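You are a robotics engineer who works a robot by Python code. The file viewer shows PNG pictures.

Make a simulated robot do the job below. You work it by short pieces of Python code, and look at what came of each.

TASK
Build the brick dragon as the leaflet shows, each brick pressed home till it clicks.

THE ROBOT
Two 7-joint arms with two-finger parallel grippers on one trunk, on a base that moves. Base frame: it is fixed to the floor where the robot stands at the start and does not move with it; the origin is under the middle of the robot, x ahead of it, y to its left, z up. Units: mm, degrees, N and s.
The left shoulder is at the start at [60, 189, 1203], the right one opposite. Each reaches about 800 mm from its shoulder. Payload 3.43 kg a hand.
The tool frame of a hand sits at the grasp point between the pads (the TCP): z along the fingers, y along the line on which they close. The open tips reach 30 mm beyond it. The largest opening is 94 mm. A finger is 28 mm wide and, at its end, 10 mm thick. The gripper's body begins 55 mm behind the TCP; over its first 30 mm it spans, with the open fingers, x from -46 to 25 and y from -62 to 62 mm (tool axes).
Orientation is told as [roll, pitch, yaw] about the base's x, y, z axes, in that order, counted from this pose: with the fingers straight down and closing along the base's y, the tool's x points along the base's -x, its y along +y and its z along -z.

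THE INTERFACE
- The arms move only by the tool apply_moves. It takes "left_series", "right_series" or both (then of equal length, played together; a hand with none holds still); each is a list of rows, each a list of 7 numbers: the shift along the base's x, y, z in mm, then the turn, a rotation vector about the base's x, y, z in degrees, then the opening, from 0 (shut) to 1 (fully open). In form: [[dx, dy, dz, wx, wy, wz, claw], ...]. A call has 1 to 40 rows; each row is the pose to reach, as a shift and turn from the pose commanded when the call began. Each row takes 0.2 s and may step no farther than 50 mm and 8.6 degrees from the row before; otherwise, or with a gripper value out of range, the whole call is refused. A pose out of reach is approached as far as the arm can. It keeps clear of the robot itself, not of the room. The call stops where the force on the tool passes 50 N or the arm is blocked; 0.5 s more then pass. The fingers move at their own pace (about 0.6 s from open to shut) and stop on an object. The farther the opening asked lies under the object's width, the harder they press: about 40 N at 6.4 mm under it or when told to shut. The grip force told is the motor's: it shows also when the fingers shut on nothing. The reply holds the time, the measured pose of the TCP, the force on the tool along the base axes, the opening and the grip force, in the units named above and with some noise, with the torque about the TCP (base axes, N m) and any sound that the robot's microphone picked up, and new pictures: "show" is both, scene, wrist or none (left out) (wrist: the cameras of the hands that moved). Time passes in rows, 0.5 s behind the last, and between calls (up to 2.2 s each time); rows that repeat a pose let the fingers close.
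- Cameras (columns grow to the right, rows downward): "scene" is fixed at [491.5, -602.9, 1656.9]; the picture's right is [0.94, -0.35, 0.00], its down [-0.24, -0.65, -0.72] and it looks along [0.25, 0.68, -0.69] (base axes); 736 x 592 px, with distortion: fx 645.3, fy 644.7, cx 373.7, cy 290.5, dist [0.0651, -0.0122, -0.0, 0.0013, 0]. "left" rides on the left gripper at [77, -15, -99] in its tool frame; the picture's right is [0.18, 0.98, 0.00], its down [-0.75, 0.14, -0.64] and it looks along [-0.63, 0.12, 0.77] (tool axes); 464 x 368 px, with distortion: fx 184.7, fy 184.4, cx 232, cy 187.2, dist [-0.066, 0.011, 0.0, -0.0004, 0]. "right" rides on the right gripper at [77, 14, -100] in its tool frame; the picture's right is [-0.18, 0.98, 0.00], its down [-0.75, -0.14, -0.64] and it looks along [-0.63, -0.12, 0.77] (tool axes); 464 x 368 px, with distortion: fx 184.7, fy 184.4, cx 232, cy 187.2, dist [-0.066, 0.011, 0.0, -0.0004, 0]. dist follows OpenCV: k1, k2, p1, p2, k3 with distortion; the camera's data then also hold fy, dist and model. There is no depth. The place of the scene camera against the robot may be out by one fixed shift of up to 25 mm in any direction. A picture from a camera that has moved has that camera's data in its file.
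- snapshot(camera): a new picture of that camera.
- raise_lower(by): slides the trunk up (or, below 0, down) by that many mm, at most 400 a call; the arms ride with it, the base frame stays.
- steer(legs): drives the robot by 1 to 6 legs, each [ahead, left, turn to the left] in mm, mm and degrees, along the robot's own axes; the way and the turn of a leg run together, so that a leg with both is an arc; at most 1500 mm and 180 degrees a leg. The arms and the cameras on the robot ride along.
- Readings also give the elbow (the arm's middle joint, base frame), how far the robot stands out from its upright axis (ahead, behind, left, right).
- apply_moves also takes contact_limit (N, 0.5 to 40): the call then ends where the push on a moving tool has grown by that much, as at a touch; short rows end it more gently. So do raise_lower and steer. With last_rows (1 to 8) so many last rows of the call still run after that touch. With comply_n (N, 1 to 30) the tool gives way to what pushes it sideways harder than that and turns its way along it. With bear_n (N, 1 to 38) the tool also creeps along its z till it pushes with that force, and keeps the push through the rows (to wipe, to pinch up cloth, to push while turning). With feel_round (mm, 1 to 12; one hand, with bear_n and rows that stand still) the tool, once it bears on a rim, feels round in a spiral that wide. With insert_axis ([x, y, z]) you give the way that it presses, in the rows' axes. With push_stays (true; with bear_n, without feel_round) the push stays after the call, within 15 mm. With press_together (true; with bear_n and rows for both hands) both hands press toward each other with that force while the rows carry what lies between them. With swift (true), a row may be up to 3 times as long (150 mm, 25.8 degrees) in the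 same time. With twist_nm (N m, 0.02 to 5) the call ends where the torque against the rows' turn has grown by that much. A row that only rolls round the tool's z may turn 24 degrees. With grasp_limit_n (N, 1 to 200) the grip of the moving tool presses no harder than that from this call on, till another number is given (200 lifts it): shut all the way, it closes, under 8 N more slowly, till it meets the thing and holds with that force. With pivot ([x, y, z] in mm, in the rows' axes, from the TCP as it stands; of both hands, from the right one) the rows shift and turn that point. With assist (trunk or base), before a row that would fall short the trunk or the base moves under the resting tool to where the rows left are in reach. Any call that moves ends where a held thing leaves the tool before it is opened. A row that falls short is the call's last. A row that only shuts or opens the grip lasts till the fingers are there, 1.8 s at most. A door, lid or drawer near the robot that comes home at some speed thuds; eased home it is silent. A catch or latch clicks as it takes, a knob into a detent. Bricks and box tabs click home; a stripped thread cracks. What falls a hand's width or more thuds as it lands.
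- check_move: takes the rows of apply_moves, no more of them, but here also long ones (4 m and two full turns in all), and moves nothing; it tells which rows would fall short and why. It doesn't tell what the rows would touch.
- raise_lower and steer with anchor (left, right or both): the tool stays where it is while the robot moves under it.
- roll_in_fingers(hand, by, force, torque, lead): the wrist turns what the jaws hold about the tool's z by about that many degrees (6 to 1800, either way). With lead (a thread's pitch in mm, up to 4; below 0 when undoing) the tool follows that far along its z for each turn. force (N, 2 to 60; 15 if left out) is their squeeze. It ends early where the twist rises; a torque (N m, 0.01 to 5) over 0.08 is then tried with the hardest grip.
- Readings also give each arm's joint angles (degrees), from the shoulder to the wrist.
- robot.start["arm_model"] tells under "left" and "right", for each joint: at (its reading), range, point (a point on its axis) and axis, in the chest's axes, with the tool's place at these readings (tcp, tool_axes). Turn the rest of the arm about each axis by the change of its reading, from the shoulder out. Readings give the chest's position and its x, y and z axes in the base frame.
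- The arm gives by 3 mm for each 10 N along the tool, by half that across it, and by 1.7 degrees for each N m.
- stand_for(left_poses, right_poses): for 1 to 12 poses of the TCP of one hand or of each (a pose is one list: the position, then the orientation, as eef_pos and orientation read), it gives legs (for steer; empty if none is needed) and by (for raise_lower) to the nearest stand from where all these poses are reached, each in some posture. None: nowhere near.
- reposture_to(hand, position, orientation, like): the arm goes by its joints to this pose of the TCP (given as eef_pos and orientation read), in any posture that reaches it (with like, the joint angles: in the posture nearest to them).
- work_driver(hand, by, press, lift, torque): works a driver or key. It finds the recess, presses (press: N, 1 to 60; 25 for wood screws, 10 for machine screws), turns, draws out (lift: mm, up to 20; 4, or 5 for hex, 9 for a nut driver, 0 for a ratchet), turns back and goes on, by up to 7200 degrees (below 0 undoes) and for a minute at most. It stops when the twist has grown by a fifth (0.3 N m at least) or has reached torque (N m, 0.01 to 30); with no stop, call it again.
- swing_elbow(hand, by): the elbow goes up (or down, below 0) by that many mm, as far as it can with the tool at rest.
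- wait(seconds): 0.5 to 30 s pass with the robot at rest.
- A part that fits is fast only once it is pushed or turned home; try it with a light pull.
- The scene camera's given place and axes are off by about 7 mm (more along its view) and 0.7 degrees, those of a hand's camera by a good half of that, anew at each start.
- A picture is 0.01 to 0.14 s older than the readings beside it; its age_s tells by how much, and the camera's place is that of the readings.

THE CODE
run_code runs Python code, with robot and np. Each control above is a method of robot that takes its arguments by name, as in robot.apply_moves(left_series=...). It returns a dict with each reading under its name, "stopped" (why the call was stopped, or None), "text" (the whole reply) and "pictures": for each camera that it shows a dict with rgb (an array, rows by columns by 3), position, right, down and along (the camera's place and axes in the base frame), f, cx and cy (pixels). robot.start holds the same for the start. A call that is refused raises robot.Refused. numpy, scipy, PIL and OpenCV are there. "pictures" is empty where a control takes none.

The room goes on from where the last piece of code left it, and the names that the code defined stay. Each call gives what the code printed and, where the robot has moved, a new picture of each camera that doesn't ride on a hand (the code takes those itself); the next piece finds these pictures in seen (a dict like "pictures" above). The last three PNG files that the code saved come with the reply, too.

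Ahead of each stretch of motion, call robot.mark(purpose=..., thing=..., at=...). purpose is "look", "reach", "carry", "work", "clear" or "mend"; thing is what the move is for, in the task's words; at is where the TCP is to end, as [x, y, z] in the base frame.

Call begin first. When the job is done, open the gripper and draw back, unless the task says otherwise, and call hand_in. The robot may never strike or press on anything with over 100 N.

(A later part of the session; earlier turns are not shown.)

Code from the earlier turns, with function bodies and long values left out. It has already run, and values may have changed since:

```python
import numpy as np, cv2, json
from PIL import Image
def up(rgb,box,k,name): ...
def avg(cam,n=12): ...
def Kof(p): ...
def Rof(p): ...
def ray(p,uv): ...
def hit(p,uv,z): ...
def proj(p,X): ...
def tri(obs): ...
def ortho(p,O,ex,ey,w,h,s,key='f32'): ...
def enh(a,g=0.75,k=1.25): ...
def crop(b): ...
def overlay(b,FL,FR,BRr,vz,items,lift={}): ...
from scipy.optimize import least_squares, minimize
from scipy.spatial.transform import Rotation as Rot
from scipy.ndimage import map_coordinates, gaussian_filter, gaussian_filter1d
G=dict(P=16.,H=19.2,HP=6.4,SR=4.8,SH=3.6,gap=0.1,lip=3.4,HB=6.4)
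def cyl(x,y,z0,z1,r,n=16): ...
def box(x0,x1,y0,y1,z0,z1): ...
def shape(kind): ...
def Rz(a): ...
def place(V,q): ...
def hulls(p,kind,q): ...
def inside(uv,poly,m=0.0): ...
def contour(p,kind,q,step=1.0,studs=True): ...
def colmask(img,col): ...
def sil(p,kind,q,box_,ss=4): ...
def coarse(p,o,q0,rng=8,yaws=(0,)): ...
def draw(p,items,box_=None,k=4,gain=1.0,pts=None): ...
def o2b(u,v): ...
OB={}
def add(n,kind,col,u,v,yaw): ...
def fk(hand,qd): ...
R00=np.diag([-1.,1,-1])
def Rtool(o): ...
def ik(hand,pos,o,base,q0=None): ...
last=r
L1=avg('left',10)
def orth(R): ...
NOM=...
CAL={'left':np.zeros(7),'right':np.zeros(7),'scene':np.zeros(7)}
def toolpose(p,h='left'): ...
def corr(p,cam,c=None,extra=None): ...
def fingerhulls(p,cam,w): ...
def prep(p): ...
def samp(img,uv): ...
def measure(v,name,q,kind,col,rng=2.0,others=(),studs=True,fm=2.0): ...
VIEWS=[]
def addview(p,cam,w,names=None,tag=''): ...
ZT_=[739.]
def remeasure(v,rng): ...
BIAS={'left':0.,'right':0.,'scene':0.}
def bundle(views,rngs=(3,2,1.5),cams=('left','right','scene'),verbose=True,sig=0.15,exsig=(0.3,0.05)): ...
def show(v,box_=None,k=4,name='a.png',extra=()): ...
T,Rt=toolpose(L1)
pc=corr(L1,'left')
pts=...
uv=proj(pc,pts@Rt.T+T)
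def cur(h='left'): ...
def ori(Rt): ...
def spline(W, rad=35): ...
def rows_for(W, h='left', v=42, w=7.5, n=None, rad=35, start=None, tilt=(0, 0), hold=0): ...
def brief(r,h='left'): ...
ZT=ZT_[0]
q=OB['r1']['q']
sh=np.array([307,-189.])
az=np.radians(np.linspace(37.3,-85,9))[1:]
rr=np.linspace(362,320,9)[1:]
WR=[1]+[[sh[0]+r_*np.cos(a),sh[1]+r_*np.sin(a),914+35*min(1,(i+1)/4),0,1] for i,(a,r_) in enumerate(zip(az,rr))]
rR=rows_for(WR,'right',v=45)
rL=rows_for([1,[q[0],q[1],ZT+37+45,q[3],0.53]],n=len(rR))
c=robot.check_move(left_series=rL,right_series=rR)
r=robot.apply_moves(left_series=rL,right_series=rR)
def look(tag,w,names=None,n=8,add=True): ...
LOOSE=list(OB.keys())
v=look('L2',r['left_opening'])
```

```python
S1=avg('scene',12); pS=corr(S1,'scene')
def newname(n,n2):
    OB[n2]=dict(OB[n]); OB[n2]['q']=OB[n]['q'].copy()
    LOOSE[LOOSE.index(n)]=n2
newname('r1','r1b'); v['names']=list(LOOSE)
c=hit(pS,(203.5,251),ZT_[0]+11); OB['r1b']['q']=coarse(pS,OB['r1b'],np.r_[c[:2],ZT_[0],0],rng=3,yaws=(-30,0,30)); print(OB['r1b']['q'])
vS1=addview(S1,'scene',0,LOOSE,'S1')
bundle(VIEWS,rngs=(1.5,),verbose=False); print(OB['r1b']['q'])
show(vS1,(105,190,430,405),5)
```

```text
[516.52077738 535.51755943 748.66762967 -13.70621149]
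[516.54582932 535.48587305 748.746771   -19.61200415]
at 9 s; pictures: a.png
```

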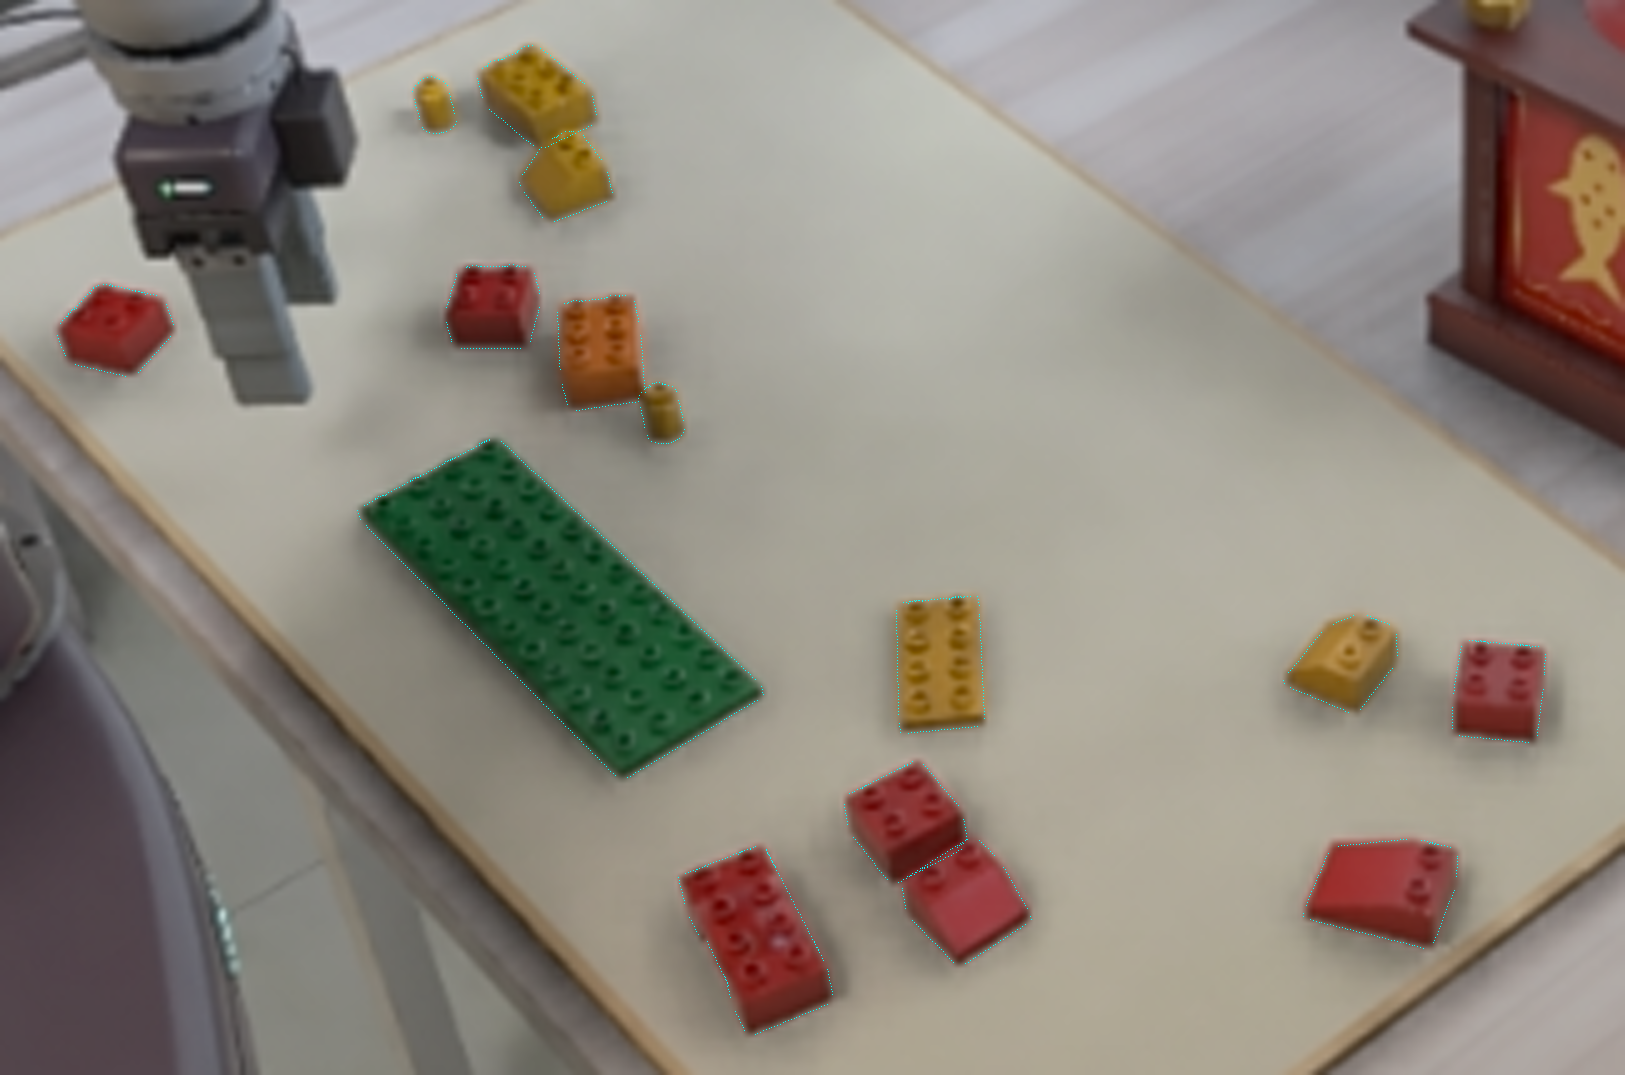

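```python
ZT=ZT_[0]; q=OB['r1b']['q']
robot.mark(purpose="reach",thing="red 2x2 brick",at=[q[0],q[1],ZT+37])
r=robot.apply_moves(left_series=rows_for([0.53,[q[0],q[1],ZT+37+30,-18,0.53]],v=35)); brief(r)
v=look('L3',r['left_opening'])
remeasure(v,3); bundle(VIEWS,rngs=(0,),verbose=False)
bundle(VIEWS,rngs=(1.5,))
show(v,(0,0,464,260),4)
```

```text
{'clock': 10.3, 'left_eef_pos': [515.1, 533.6, 817.0], 'left_orientation': [0.1, -0.1, -18.3], 'left_ft_force': [0.1, -0.4, 0.4], 'left_ft_torque': [0.02, -0.04, 0.0], 'left_opening': 50.2, 'left_grip_force': 0.1, 'left_joint angles': [58.9, 36.9, 23.3, 93.1, 0.3, 26.6, -77.4], 'stopped': None}
["left joints allow a turn about the tool's z of: [90.0, -250.0]"]
tool [517.15 532.17 814.77] [-1.000e-02 -6.000e-02 -1.827e+01]
ZT 748.53 +- 2.13
left [-4.58 -1.26 -1.75  0.23 -0.03 -0.03  0.26 -0.21] +- [1.23 1.66 1.82 0.06 0.07 0.08 0.13 0.02]
right [ 0.41 -5.69 -4.49 -0.09  0.12  0.37  0.06 -0.3 ] +- [1.33 1.7  1.83 0.09 0.1  0.1  0.18 0.03]
scene [14.31 -3.89  9.14 -0.18  1.01 -0.26 -0.05 -0.2 ] +- [2.09 2.31 2.98 0.07 0.09 0.08 0.19 0.02]
S0 scene 1074 med 0.14 [0.   0.01 0.02 0.   0.   0.  ] ['plate', 'r1', 'r2', 'r3', 'r4', 'arch', 'orange', 'yA', 'yB', 'yp', 'rs', 'h1', 'h2', 'xy', 'xr']
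L0 left 298 med 0.15 [-0.09  0.25  0.06  0.04  0.    0.03] ['plate', 'r1', 'r2', 'arch', 'orange', 'yA', 'h1', 'h2', 'xy']
R0 right 502 med 0.22 [ 0.07  0.13 -0.02 -0.01 -0.01  0.02] ['plate', 'r1', 'arch', 'orange', 'rs', 'h1', 'xr']
L1 left 998 med 0.13 [ 0.17 -0.46 -0.69  0.02  0.04  0.03] ['plate', 'r1', 'r2', 'r3', 'r4', 'arch', 'orange', 'yA', 'yB', 'yp', 'rs', 'h1', 'h2', 'xr']
R1 right 625 med 0.22 [-0.14 -0.11  0.02  0.    0.01 -0.01] ['r3', 'arch', 'yp', 'rs', 'xr']
L2 left 804 med 0.11 [ 0.35 -0.87 -0.14 -0.09  0.01 -0.07] ['plate', 'r2', 'r3', 'arch', 'orange', 'yA', 'h2', 'xy', 'xr']
S1 scene 1068 med 0.14 [ 0.01 -0.01 -0.02  0.    0.    0.  ] ['plate', 'r1b', 'r2', 'r3', 'r4', 'arch', 'orange', 'yA', 'yB', 'yp', 'rs', 'h1', 'h2', 'xy', 'xr']
L3 left 1142 med 0.15 [-0.37  1.06  0.77  0.02 -0.04  0.01] ['plate', 'r1b', 'r3', 'orange', 'yA', 'yp', 'rs', 'h2', 'xy', 'xr']
arch [544.9 152.6 748.5 -82.2] [1.13 1.26 0.16]
h1 [568.5 439.4 748.5 -64.7] [1.2  1.29 4.62]
h2 [512.6 688.2 748.5  -4.8] [1.38 1.28 2.34]
orange [552.2 487.4 748.5 -98.5] [1.21 1.26 0.34]
plate [508.1 352.9 748.5 -68. ] [1.13 1.24 0.11]
r1 [432.5 483.  748.5 -17.1] [1.2  1.23 0.51]
r1b [514.1 533.2 748.5 -20.3] [1.24 1.25 0.35]
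r2 [361.9 575.6 748.5  51.4] [1.27 1.23 0.23]
r3 [607.8 186.6 748.5  15.3] [1.14 1.28 0.46]
r4 [834.5 170.  748.5 -28.1] [1.23 1.45 0.7 ]
rs [759.6  98.  748.5 142.3] [1.21 1.37 0.46]
xr [619.  142.7 748.5 -69. ] [1.15 1.29 0.54]
xy [558.2 678.9 748.5 -68.2] [1.37 1.29 0.32]
yA [558.7 614.7 748.5 192.3] [1.31 1.28 0.5 ]
yB [784.6 208.4 748.5 130. ] [1.21 1.41 1.2 ]
yp [ 640.8  265.7  748.5 -103.4] [1.14 1.3  0.28]
at 10 s; pictures: scene, a.png
```

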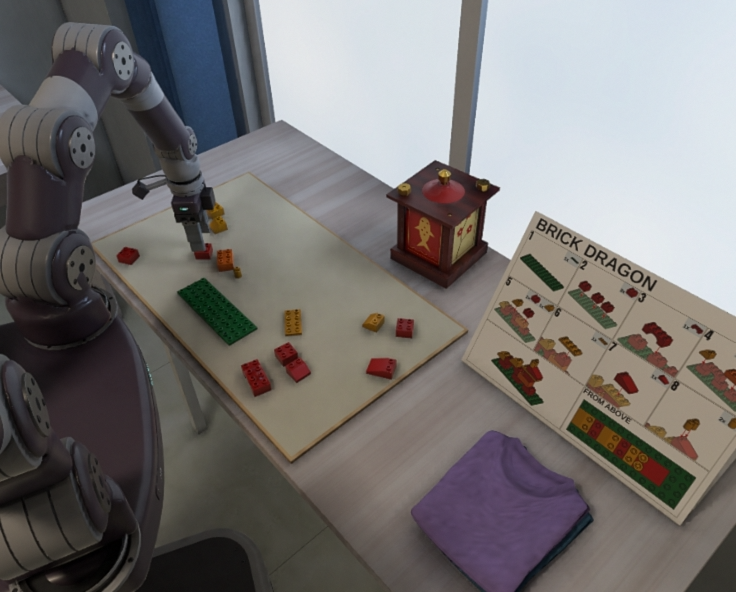

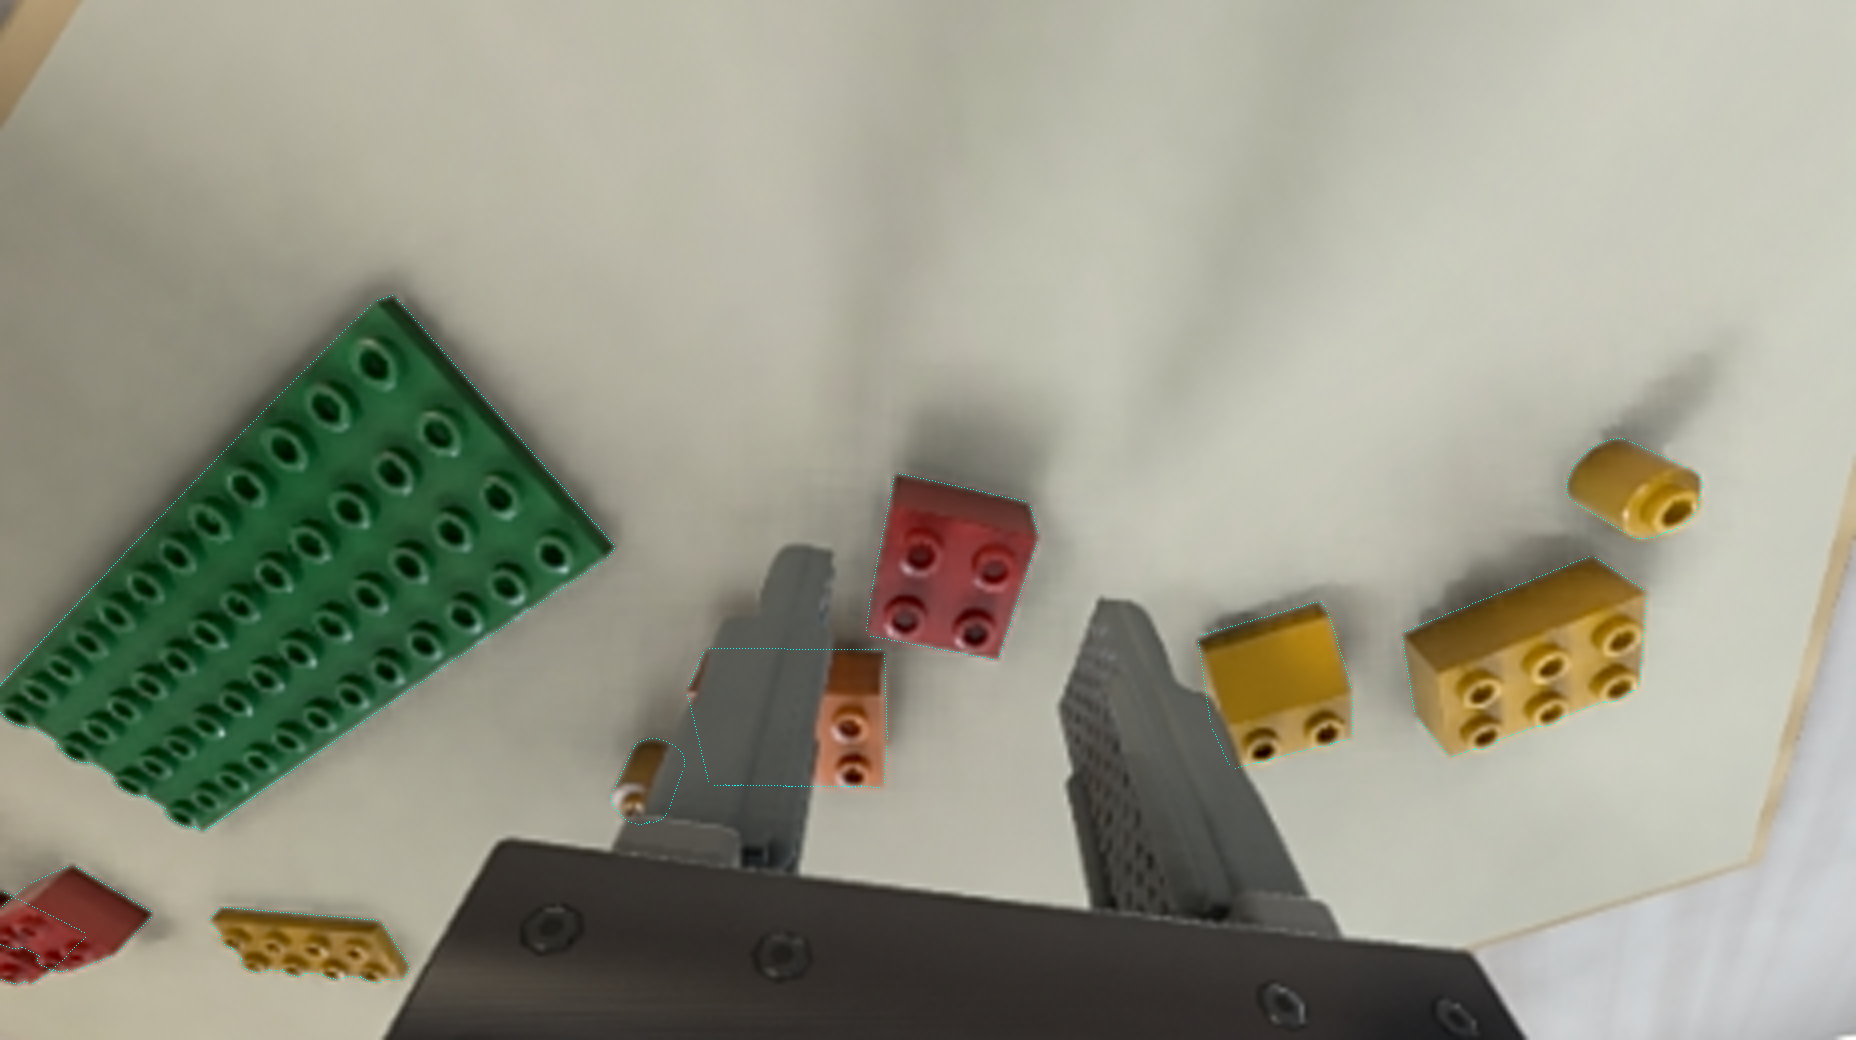

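```python
T,Rt=cur(); print(np.round(T,2),np.round(ori(Rt),2))
for i in range(5):
    r=robot.wait(seconds=0.5); T,Rt=cur(); print(r['clock'],r['left_eef_pos'],r['left_orientation'],np.round(T,2),np.round(ori(Rt),2),r['left_joint angles'],r['chest position'])
```

```text
[517.15 532.17 814.77] [-1.000e-02 -6.000e-02 -1.827e+01]
10.8 [515.1, 533.3, 817.1] [0.2, -0.2, -18.3] [517.2  531.92 814.9 ] [ 1.000e-02 -7.000e-02 -1.826e+01] [58.9, 36.9, 23.4, 93.1, 0.3, 26.6, -77.4] [245.2, 1.1, 1072.2]
11.3 [515.1, 533.4, 817.1] [0.2, -0.2, -18.3] [517.2  531.95 814.91] [  0.02  -0.08 -18.25] [58.9, 36.9, 23.3, 93.1, 0.3, 26.6, -77.4] [245.2, 1.1, 1072.2]
11.8 [515.1, 533.4, 817.1] [0.2, -0.2, -18.3] [517.2  531.95 814.91] [  0.02  -0.07 -18.25] [58.9, 36.9, 23.3, 93.1, 0.3, 26.6, -77.4] [245.2, 1.1, 1072.2]
12.3 [515.1, 533.4, 817.1] [0.2, -0.2, -18.3] [517.2  531.94 814.9 ] [  0.02  -0.07 -18.25] [58.9, 36.9, 23.3, 93.1, 0.3, 26.6, -77.4] [245.2, 1.1, 1072.2]
12.9 [515.1, 533.4, 817.1] [0.2, -0.1, -18.3] [517.2  531.94 814.9 ] [  0.02  -0.07 -18.25] [58.9, 36.9, 23.3, 93.1, 0.3, 26.6, -77.4] [245.2, 1.1, 1072.2]
at 13 s; pictures: scene
```

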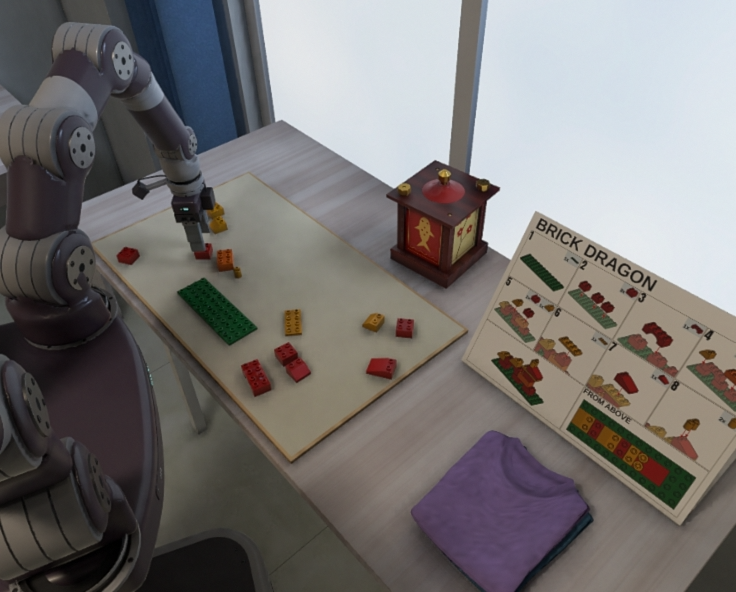

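```python
EE={'L0':(robot.start['left_eef_pos'],robot.start['left_orientation']),'L1':(last['left_eef_pos'],last['left_orientation']),'L2':([434.2,483.4,830.2],[-0.1,0,-17.0]),'L3':([515.1,533.4,817.1],[.2,-.2,-18.3])}
bundle(VIEWS,rngs=(1.5,1.5),exsig=(1.2,0.12),verbose=False); print(ZT_,CAL['left'].round(2),BIAS)
for v in VIEWS:
    if v['cam']=='left':
        T,Rt=toolpose(v['p']); Re=Rot.from_rotvec(np.radians(v['ex'][3:])).as_matrix(); T2=v['p']['position']+v['ex'][:3]-Re@Rt@NOM['left']['t']
        print(v['tag'],'cam',T.round(1),'img',T2.round(1),'eef',EE[v['tag']][0],'img-cam',(T2-T).round(1),'img-eef',(T2-EE[v['tag']][0]).round(1),ori(Rt).round(2),ori(Re@Rt).round(2),EE[v['tag']][1])
print(rL[-1])
v=VIEWS[-1]
def studpts(kind,q,r=None):
    out=[]
    for V in shape(kind)[1:]:
        if len(V)==32: out.append(place(V[16:],q))
    return np.vstack(out)
pc=corr(v['p'],'left',extra=v['ex'])
a=draw(pc,[(OB[n]['kind'],OB[n]['q']) for n in ('plate',)],(40,65,165,175),9,1.3,pts=proj(pc,studpts(OB['plate']['kind'],OB['plate']['q'])))
b=draw(pc,[(OB[n]['kind'],OB[n]['q']) for n in ('h2','xy')],(345,90,435,200),9,1.1,pts=proj(pc,np.vstack([studpts(OB[n]['kind'],OB[n]['q']) for n in ('h2','xy')])))
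Image.fromarray(np.hstack([a,b])).save('a.png')
```

```text
[np.float64(748.6174839623272)] [-3.64  1.09  0.4   0.17 -0.01 -0.06  0.1 ] {'left': np.float64(-0.2178073725802067), 'right': np.float64(-0.30106900394179914), 'scene': np.float64(-0.2036348826419252)}
L0 cam [ 194.   520.7 1065.4] img [ 194.4  520.9 1065.5] eef [192.9, 520.4, 1065.3] img-cam [0.3 0.2 0.1] img-eef [1.5 0.5 0.2] [-0.05  0.03  0.11] [-0.01  0.01  0.12] [-0.1, 0.0, 0.1]
L1 cam [442.  521.4 936.7] img [442.3 520.3 935.8] eef [441.8, 521.6, 935.8] img-cam [ 0.3 -1.1 -0.9] img-eef [ 0.5 -1.3 -0. ] [-0.08  0.08 -0.03] [-0.03  0.09  0.01] [-0.2, 0.1, -0.2]
L2 cam [434.8 484.1 829.8] img [435.  483.  829.8] eef [434.2, 483.4, 830.2] img-cam [ 0.2 -1.  -0. ] img-eef [ 0.8 -0.4 -0.4] [  0.09   0.03 -16.75] [  0.     0.05 -16.8 ] [-0.1, 0, -17.0]
L3 cam [517.2 532.2 814.8] img [516.7 533.7 815.7] eef [515.1, 533.4, 817.1] img-cam [-0.5  1.5  0.9] img-eef [ 1.6  0.3 -1.4] [-1.000e-02 -6.000e-02 -1.827e+01] [-1.000e-02 -7.000e-02 -1.827e+01] [0.2, -0.2, -18.3]
[-6.49230211985747, -37.01105659324122, -105.36924909589618, 0.06645590953722802, -0.0958248989938184, -16.86021052753582, 0.53]
at 13 s; pictures: a.png
```

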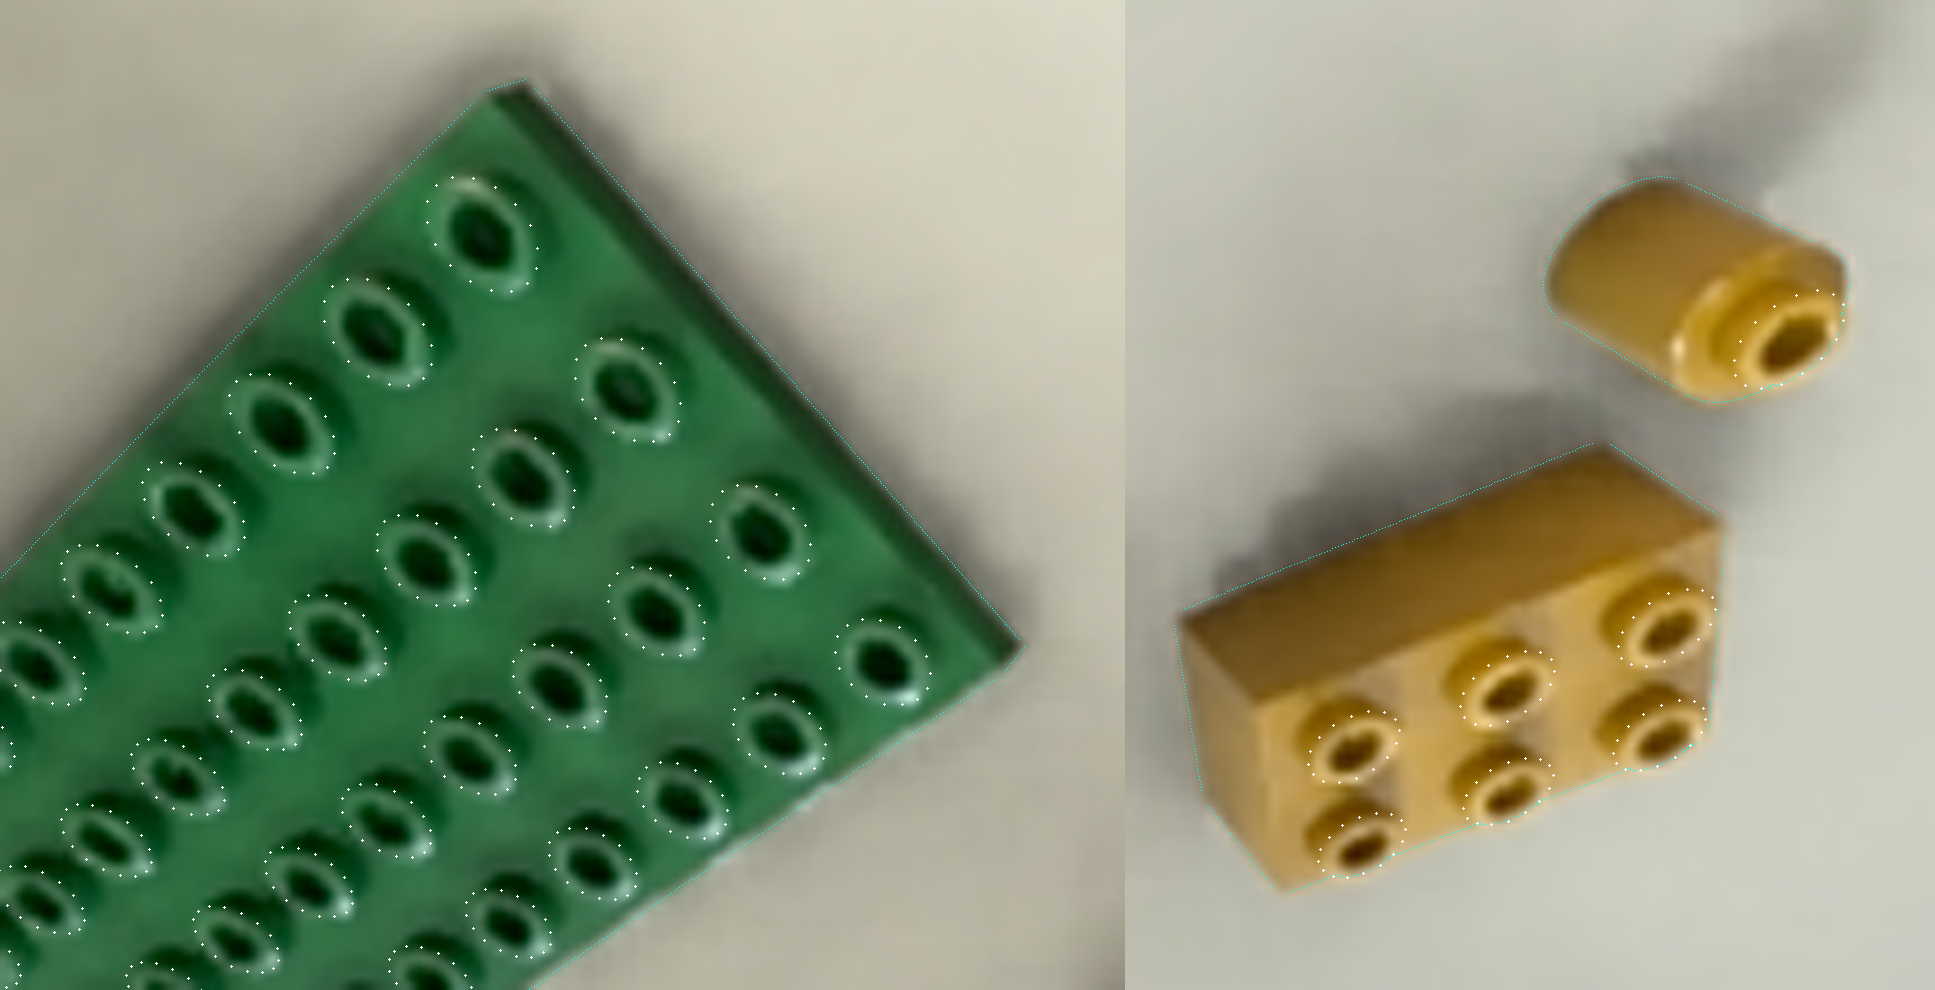

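```python
G['HR']=2.9
def studcentres(kind):
    if kind=='round': return np.array([[0,0,G['H']+G['SH']]])
    return np.array([V[16:].mean(0) for V in shape(kind) if len(V)==32])
def holes(v,name,q,kind,others=(),rng=1.2,minr=1.8):
    p=v['p']; prep(p); pc=corr(p,v['cam'],extra=v.get('ex')); C=studcentres(kind); h_,w_=p['rgb'].shape[:2]
    X=place(C,q); d=X-pc['position']; dist=np.linalg.norm(d,axis=1); ok=((d@pc['along'])/dist>0.55)
    if not ok.any(): return None
    C=C[ok];X=X[ok]; uv=proj(pc,X); rp=G['HR']*pc['f']/dist[ok]*(-d[ok,2]/dist[ok])
    ok=(uv[:,0]>8)&(uv[:,0]<w_-9)&(uv[:,1]>8)&(uv[:,1]<h_-9)&(rp>minr)
    for hl in fingerhulls(p,v['cam'],v['w']): ok&=~inside(uv,hl,3.5)
    for k2,q2,c2 in others:
        cc=np.array(q2[:3])-pc['position']
        if (cc@pc['along'])/np.linalg.norm(cc)<0.4: continue
        if (q2[2]>q[2]+1) or (abs(q2[2]-q[2])<=1 and k2[0]!='base' and (kind[0]=='base' or np.linalg.norm(cc[:2])<np.linalg.norm((np.array(q[:3])-pc['position'])[:2]))):
            hl=cv2.convexHull(proj(pc,place(np.vstack(shape(k2)),q2)).astype(np.float32)).reshape(-1,2).astype(float); ok&=~inside(uv,hl,4)
    if not ok.any(): return None
    C=C[ok]; a=np.arange(12)*np.pi/6; ring=np.c_[np.cos(a),np.sin(a),0*a]; tang=np.c_[-np.sin(a),np.cos(a),0*a]
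    Pl=(C[:,None]+ring[None]*G['HR']).reshape(-1,3); uv=proj(pc,place(Pl,q)); tg=proj(pc,place(Pl+np.tile(tang,(len(C),1))*.1,q))-uv
    N=np.c_[tg[:,1],-tg[:,0]]; N/=np.linalg.norm(N,axis=1,keepdims=True); N*=np.sign(((uv-np.repeat(proj(pc,place(C,q)),12,0))*N).sum(1))[:,None]
    t=np.arange(-rng-.5,rng+.51,0.125); S=samp(p['sm'],uv[:,None]+t[None,:,None]*N[:,None]); Y=np.log(S@np.array([.4,.45,.15])+12)
    g=gaussian_filter1d(Y,2.0,axis=1,order=1)*8; i=np.clip(g[:,3:-3].argmax(1)+3,1,len(t)-2); ar=np.arange(len(i))
    a_,b,c_=g[ar,i-1],g[ar,i],g[ar,i+1]; off=np.clip(0.5*(a_-c_)/(a_-2*b+c_-1e-9),-1,1)*0.125
    good=(b>0.1)&(abs(t[i])<rng); g2=good.reshape(-1,12); g2=g2&np.roll(g2,6,1); g2&=(g2.sum(1)>=6)[:,None]; good=g2.ravel()
    if good.sum()<6: return None
    return dict(name=name,Pl=Pl[good],N=N[good],m=(uv+(t[i]+off)[:,None]*N)[good],hole=True)
def hole_offsets(v,n):
    o=OB[n]; m=holes(v,n,o['q'],o['kind'],[(OB[k]['kind'],OB[k]['q'],OB[k]['col']) for k in v['names'] if k!=n],rng=1.5)
    if m is None: return
    pc=corr(v['p'],'left',extra=v['ex']); C=studcentres(o['kind']); cen=C[np.argmin(np.linalg.norm(m['Pl'][:,None]-C[None],axis=2),1)]
    f=lambda x:((proj(pc,place(cen+(m['Pl']-cen)*(1+x[1]/G['HR'])+[0,0,x[0]],o['q']))-m['m'])*m['N']).sum(1)
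    r=least_squares(f,[0,0],loss='soft_l1',f_scale=.3); print(v['tag'],n,len(m['Pl']),'dz,dr',r.x.round(2),np.median(abs(r.fun)).round(2))
for v in VIEWS:
    if v['tag'] in('L2','L3','L1'):
        for n in v['names']: hole_offsets(v,n)
def cost():
    c=[]
    for v in VIEWS:
        if v['cam']!='left': continue
        pc=corr(v['p'],'left',extra=v['ex'])
        for m in v['obs']:
            e=((proj(pc,place(m['Pl'],OB[m['name']]['q']))-m['m'])*m['N']).sum(1)+BIAS['left']; c.append((m['name'],np.mean(np.minimum(abs(e),.6))))
    return c
import time,copy
for SH,HB in ((3.6,6.4),(4.5,6.4),(4.5,5.4),(4.5,4.4)):
    G['SH']=SH;G['HB']=HB; t0=time.time(); bundle(VIEWS,rngs=(1.5,),exsig=(1.2,0.12),verbose=False); c=cost()
    print(SH,HB,'plate',np.round([x for n,x in c if n=='plate'],3),'rest',np.mean([x for n,x in c if n!='plate']).round(3),round(ZT_[0],2),round(BIAS['left'],2),round(time.time()-t0,1))
```

```text
L1 r1 48 dz,dr [ 1.4  -0.38] 0.14
L1 r2 48 dz,dr [ 0.27 -0.39] 0.19
L2 r2 48 dz,dr [ 0.51 -0.16] 0.21
L3 plate 144 dz,dr [ 0.4  -0.41] 0.19
L3 r1b 44 dz,dr [ 0.57 -0.26] 0.11
L3 orange 22 dz,dr [ 0.92 -0.64] 0.16
3.6 6.4 plate [0.157 0.168 0.122 0.168] rest 0.172 748.68 -0.22 10.0
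4.5 6.4 plate [0.162 0.181 0.131 0.174] rest 0.191 748.92 -0.26 7.8
4.5 5.4 plate [0.233 0.209 0.167 0.182] rest 0.198 749.97 -0.28 10.6
4.5 4.4 plate [0.295 0.269 0.195 0.213] rest 0.204 750.64 -0.31 10.3
at 13 s; pictures: none, as the robot has not moved
```

```python
G['SH']=3.9;G['HB']=6.4;G['HR']=2.6
bundle(VIEWS,rngs=(1.5,1.5),exsig=(1.0,0.1),verbose=False); print(ZT_,CAL['left'].round(2),BIAS)
def toolcam(cal=None):
    p=dict(L1); p['position']=NOM['left']['t'].copy(); p['right'],p['down'],p['along']=NOM['left']['R']; return corr(p,'left',cal)
tc=toolcam(); print(tc['position'])
for uv,y in (((177.6,132.6),-47),((300.6,153.9),47),((288.4,180.6),47),((207.7,137.3),-25.1),((274.5,149.3),25.1),((264.5,176.3),25.1)):
    d=ray(tc,uv)[0]; print(y,(tc['position']+d*(30-tc['position'][2])/d[2]).round(2))
```

```text
[np.float64(748.7503098086006)] [-3.75  0.87  0.16  0.21 -0.02 -0.06  0.09] {'left': np.float64(-0.23109526602177913), 'right': np.float64(-0.3137574362347155), 'scene': np.float64(-0.21335580895338596)}
[ 75.55254912 -18.040856   -99.83200506]
-47 [ 12.77 -47.27  30.  ]
47 [12.59 50.01 30.  ]
47 [-15.18  50.46  30.  ]
-25.1 [ 12.94 -24.85  30.  ]
25.1 [12.51 27.85 30.  ]
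25.1 [-14.52  27.83  30.  ]
at 13 s; pictures: none, as the robot has not moved
```

```python
def truepose(v):
    T,Rt=toolpose(v['p']); ex=v.get('ex',np.zeros(6)); Re=Rot.from_rotvec(np.radians(ex[3:])).as_matrix()
    return v['p']['position']+ex[:3]-Re@Rt@NOM['left']['t'],Re@Rt
YC=1.1
def grasp(v,n,yaw,c0,tip=6.0,off=(0,0),c1=0.0,**kw):
    q=OB[n]['q']; st=truepose(v); ctr=place(np.array([[off[0],off[1],0.]]),q)[0]
    tgt=ctr+[0,0,30+tip]-Rtool([0,0,yaw])@np.array([0,YC,0]); print('shift',(tgt-st[0]).round(1),'yaw',round(yaw-ori(st[1])[2],2))
    rows=rows_for([c0,np.r_[tgt[:2],tgt[2]+16,yaw,c0],np.r_[tgt,yaw,c0]],v=14,rad=8,start=st)
    rows+=[rows[-1],rows[-1][:6]+[c1],rows[-1][:6]+[c1]]
    r=robot.apply_moves(left_series=rows,**kw); brief(r); return r
v=VIEWS[-1]; print(v['tag'],OB['r1b']['q'])
r=grasp(v,'r1b',OB['r1b']['q'][3],0.53)
vg=look('G1',r['left_opening'],add=False)
show(vg,(120,60,360,230),7)
```

```text
L3 [516.68238442 534.02977603 748.75030981 -20.34918501]
shift [ -0.4  -0.7 -31. ] yaw -2.08
{'clock': 14.6, 'left_eef_pos': [515.8, 534.1, 786.0], 'left_orientation': [-0.1, 0.0, -20.3], 'left_ft_force': [0.3, -0.8, -0.1], 'left_ft_torque': [-0.02, -0.03, -0.02], 'left_opening': 30.5, 'left_grip_force': 40.8, 'left_joint angles': [58.9, 41.1, 24.6, 90.7, 0.3, 23.6, -79.3], 'stopped': None}
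["left joints allow a turn about the tool's z of: [90.0, -250.0]"]
tool [515.13 533.45 786.24] [ -0.05  -0.04 -20.1 ]
at 15 s; pictures: scene, a.png
```

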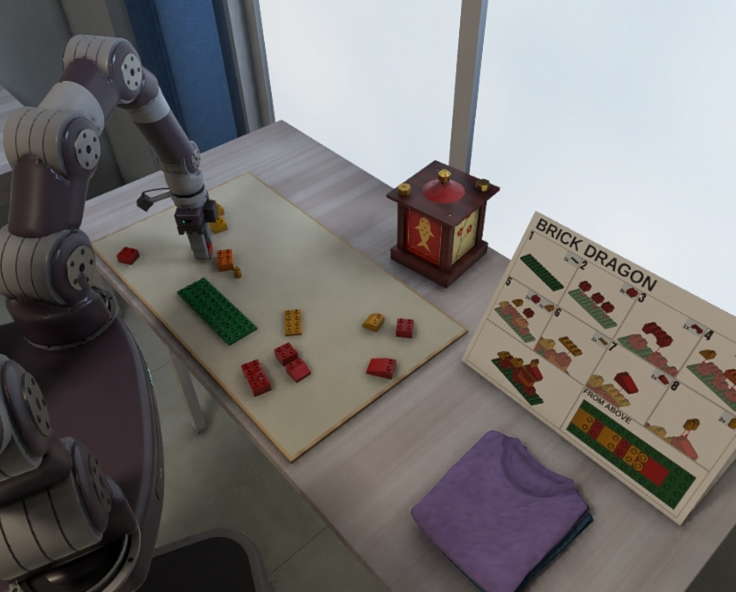

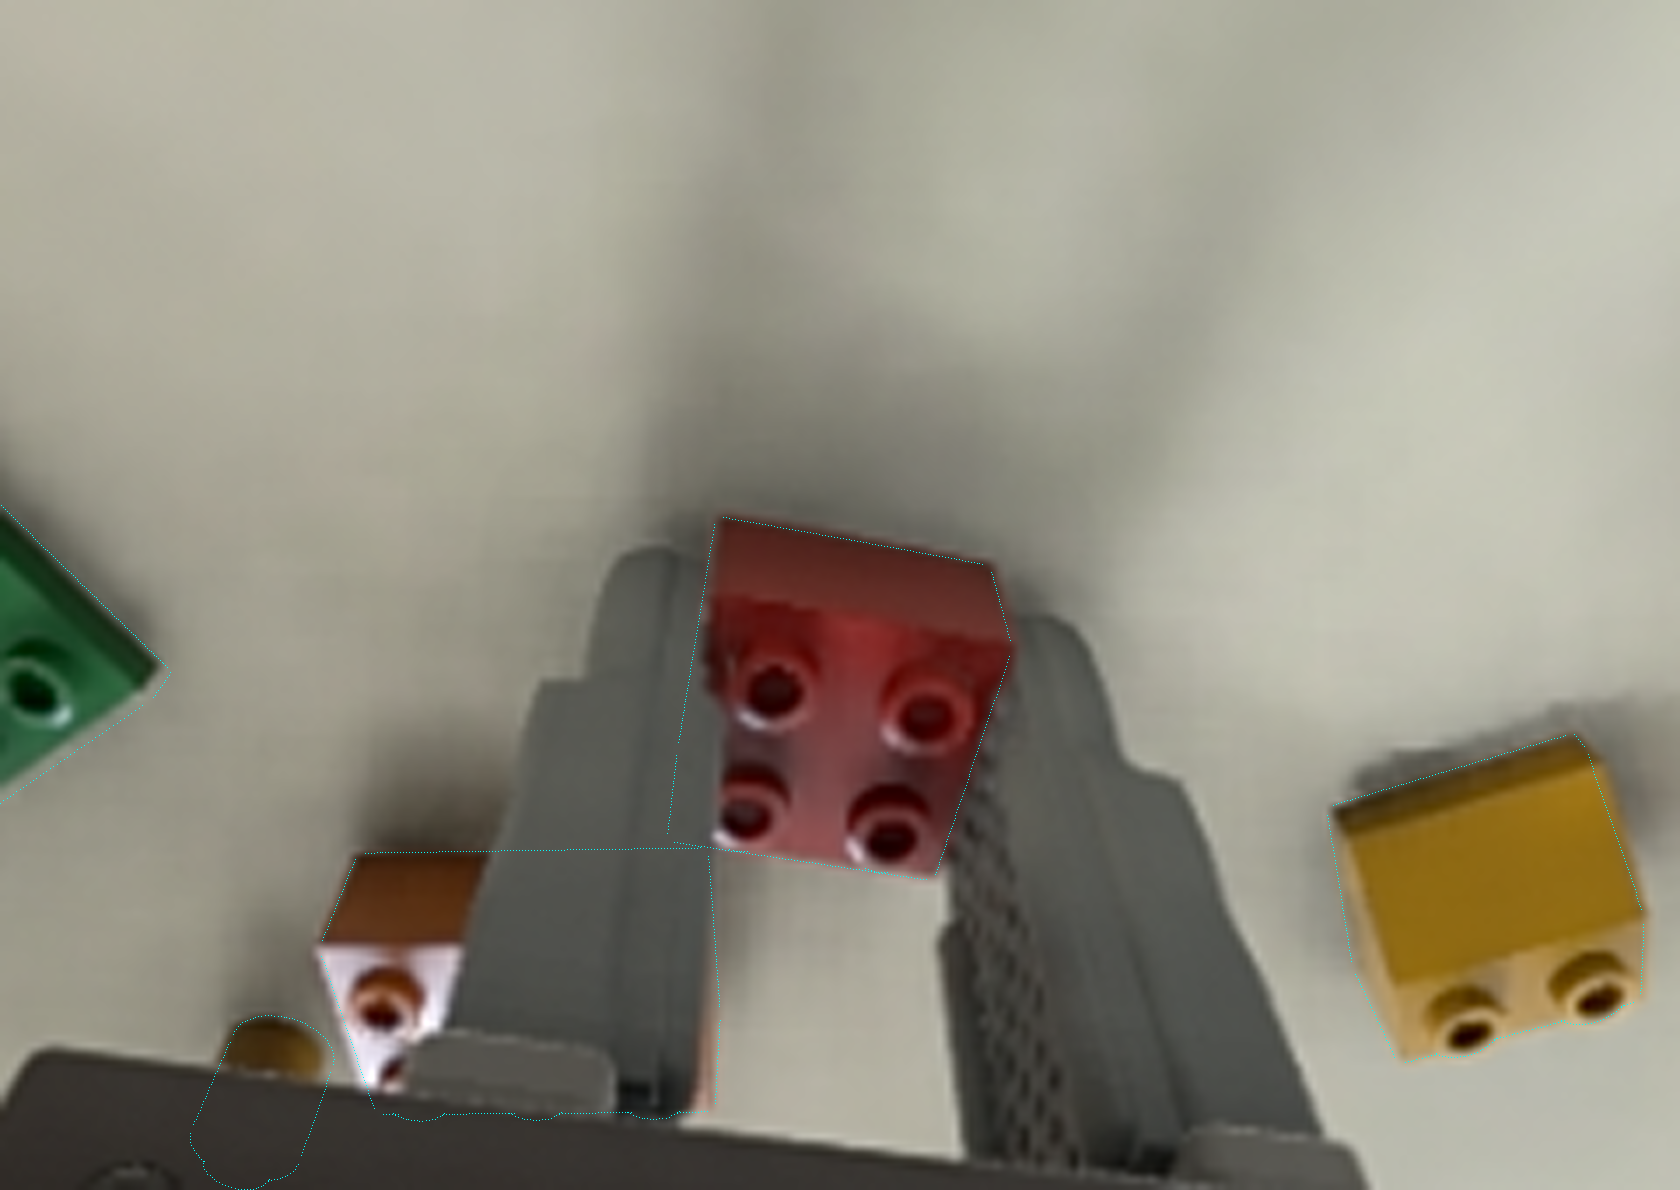

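```python
def others_of(v,n): return [(OB[k]['kind'],OB[k]['q'],OB[k]['col']) for k in v['names'] if k!=n]+v.get('occ',[])
def robust(e): return np.sign(e)*np.sqrt(2*0.25**2*(np.sqrt(1+(e/0.25)**2)-1))
def obs_of(v,n,q,kind,col,rng,oth,use_holes=True,fm=2.0):
    out=[]
    m=measure(v,n,q,kind,col,rng,oth,fm=fm)
    if m: out.append(m)
    if use_holes and rng<=2:
        m=holes(v,n,q,kind,oth)
        if m: out.append(m)
    return out
def resid(pc,m,q): return ((proj(pc,place(m['Pl'],q))-m['m'])*m['N']).sum(1)+(0 if m.get('hole') else BIAS['left'])
def fitview(v,names=None,rngs=(4,2,1.5,1.5),sig=(1.5,0.12),verbose=True):
    names=names or v['names']; v.setdefault('ex',np.zeros(6)); ms=[]
    for rng in rngs:
        ms=sum([obs_of(v,n,OB[n]['q'],OB[n]['kind'],OB[n]['col'],rng,others_of(v,n)) for n in names],[])
        def f(x):
            pc=corr(v['p'],'left',extra=x)
            return np.r_[robust(np.concatenate([resid(pc,m,OB[m['name']]['q']) for m in ms]+[np.zeros(0)]))/0.6,x/np.repeat(sig,3)]
        r=least_squares(f,v['ex']); v['ex']=r.x
    pc=corr(v['p'],'left',extra=v['ex']); sd=np.sqrt(np.diag(np.linalg.inv(r.jac.T@r.jac)))
    if verbose:
        print('ex',v['ex'].round(2),'sd',sd.round(2),[(m['name']+('o' if m.get('hole') else ''),len(m['Pl']),float(np.median(abs(resid(pc,m,OB[m['name']]['q']))).round(2))) for m in ms])
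def fitobj(v,kind,col,q,sig=(5,5,.01,5),oth=(),rngs=(3,2,1.5,1.5),fm=2.0,verbose=True,use_holes=True):
    q0=np.array(q,float); q=q0.copy(); pc=corr(v['p'],v['cam'],extra=v.get('ex')); ms=[]
    for rng in rngs:
        ms=obs_of(v,'x',q,kind,col,rng,oth,fm=fm,use_holes=use_holes and v['cam']=='left')
        if not ms: print('nothing seen'); return None
        r=least_squares(lambda x:np.r_[robust(np.concatenate([resid(pc,m,x) for m in ms]))/0.6,(x-q0)/np.array(sig)],q); q=r.x
    sd=np.sqrt(np.diag(np.linalg.inv(r.jac.T@r.jac)))
    if verbose: print('obj',q.round(2),'d',(q-q0).round(2),'sd',sd.round(2),[(len(m['Pl']),float(np.median(abs(resid(pc,m,q))).round(2))) for m in ms])
    return q
def qR(q):
    R=Rz(q[3])
    return R@Rot.from_rotvec(np.radians([q[4],q[5],0])).as_matrix() if len(q)>4 else R
def Rq(t,R):
    yaw=np.degrees(np.arctan2(R[1,0],R[0,0])); rv=np.degrees(Rot.from_matrix(Rz(-yaw)@R).as_rotvec()); return np.r_[t,yaw+rv[2],rv[0],rv[1]]
HELD={}
def inhand(vg,n,rngs=(3,2,1.5,1.5)):
    o=OB[n]; fitview(vg,[k for k in vg['names'] if k!=n])
    q=fitobj(vg,o['kind'],o['col'],o['q'],(3,3,.01,3 if o['kind']!='round' else .01),others_of(vg,n),rngs=rngs,fm=1.0)
    T,Rt=truepose(vg); HELD.update(n=n,t=Rt.T@(q[:3]-T),R=Rt.T@qR(q),img=vg['p']['f32'],q=q)
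    print('in hand',HELD['t'].round(2),Rq([0,0,0],R00@HELD['R'])[3:].round(2)); return q
q=inhand(vg,'r1b')
def slot(col0,nx,level_z,row=0.,yaw=0.):
    P=OB['plate']['q']; return np.r_[place(np.array([[(col0+nx/2-6)*16,row*16,G['HB']+level_z]]),P)[0],P[3]+yaw]
def tool_for(qt,lift=0.):
    Rt=qR(qt)@HELD['R'].T; return np.array(qt[:3])+[0,0,lift]-Rt@HELD['t'],Rt
def carry(vg,qt,lift=14,clear=40,via=(),yaw=None,v=40):
    st=truepose(vg); T1,R1_=tool_for(qt,lift); y0=ori(st[1])[2]; y1=ori(R1_)[2] if yaw is None else yaw
    zc=max(st[0][2]+clear,T1[2]+10)
    W=[0,np.r_[st[0][:2],zc,y0,0]]+[np.r_[x,0] for x in via]+[np.r_[T1[:2],zc,y1,0],np.r_[T1,y1,0]]
    robot.mark(purpose="carry",thing=NAME[HELD['n']],at=[float(a) for a in T1-[0,0,lift]])
    r=robot.apply_moves(left_series=rows_for(W,start=st,v=v,rad=30)); brief(r); return r
NAME={'r1b':'red 2x2 brick','r2':'red 2x2 brick','r3':'red 2x2 brick','r4':'red 2x2 brick','arch':'red arch brick','orange':'orange 2x3 brick','yA':'yellow slope brick','yB':'yellow slope brick','yp':'yellow 2x4 plate','rs':'red slope brick','h1':'yellow round brick','h2':'yellow round brick'}
LOOSE.remove('r1b')
qt=slot(1,2,0); print(qt)
r=carry(vg,qt,lift=14,clear=42)
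vh=look('H1',r['left_opening'],add=False)
def heldq(v):
    T,Rt=truepose(v); return Rq(T+Rt@HELD['t'],Rt@HELD['R'])
vh['occ']=[(OB['r1b']['kind'],heldq(vh),'r')]
fitview(vh)
show(vh,(100,40,380,240),6,extra=[(OB['r1b']['kind'],heldq(vh))])
```

```text
ex [ 1.46  0.1  -1.27 -0.06 -0.03 -0.01] sd [0.11 0.12 0.08 0.02 0.04 0.01] [('plate', 352, 0.13), ('plateo', 96, 0.17), ('r3', 55, 0.1), ('orange', 16, 0.42), ('yA', 128, 0.26), ('yp', 61, 0.14), ('rs', 70, 0.1), ('h1', 11, 0.21), ('h2', 94, 0.24), ('xy', 192, 0.15)]
obj [517.15 534.57 748.75 -20.55] d [ 0.47  0.54  0.   -0.2 ] sd [0.08 0.1  0.01 0.38] [(83, 0.16), (36, 0.24)]
in hand [-3.000e-02  1.300e+00  3.628e+01] [-0.44  0.1   0.09]
[486.63290939 413.10986639 755.15030981 -68.07058512]
{'clock': 16.8, 'left_eef_pos': [485.1, 413.6, 805.9], 'left_orientation': [-0.1, 0.1, -67.8], 'left_ft_force': [-0.4, 0.2, -0.3], 'left_ft_torque': [-0.01, -0.08, 0.01], 'left_opening': 30.5, 'left_grip_force': 39.8, 'left_joint angles': [51.7, 22.7, 35.0, 114.4, -0.2, 7.9, -119.3], 'stopped': None}
["left joints allow a turn about the tool's z of: [50.0, -290.0]"]
tool [485.18 411.6  806.12] [-1.200e-01 -4.000e-02 -6.786e+01]
ex [-0.77  1.08 -1.55 -0.06 -0.02  0.17] sd [0.27 0.3  0.21 0.1  0.1  0.04] [('plate', 136, 0.11), ('plateo', 72, 0.19), ('orange', 230, 0.35), ('orangeo', 72, 0.38), ('h1', 68, 0.23)]
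at 17 s; pictures: scene, a.png
```

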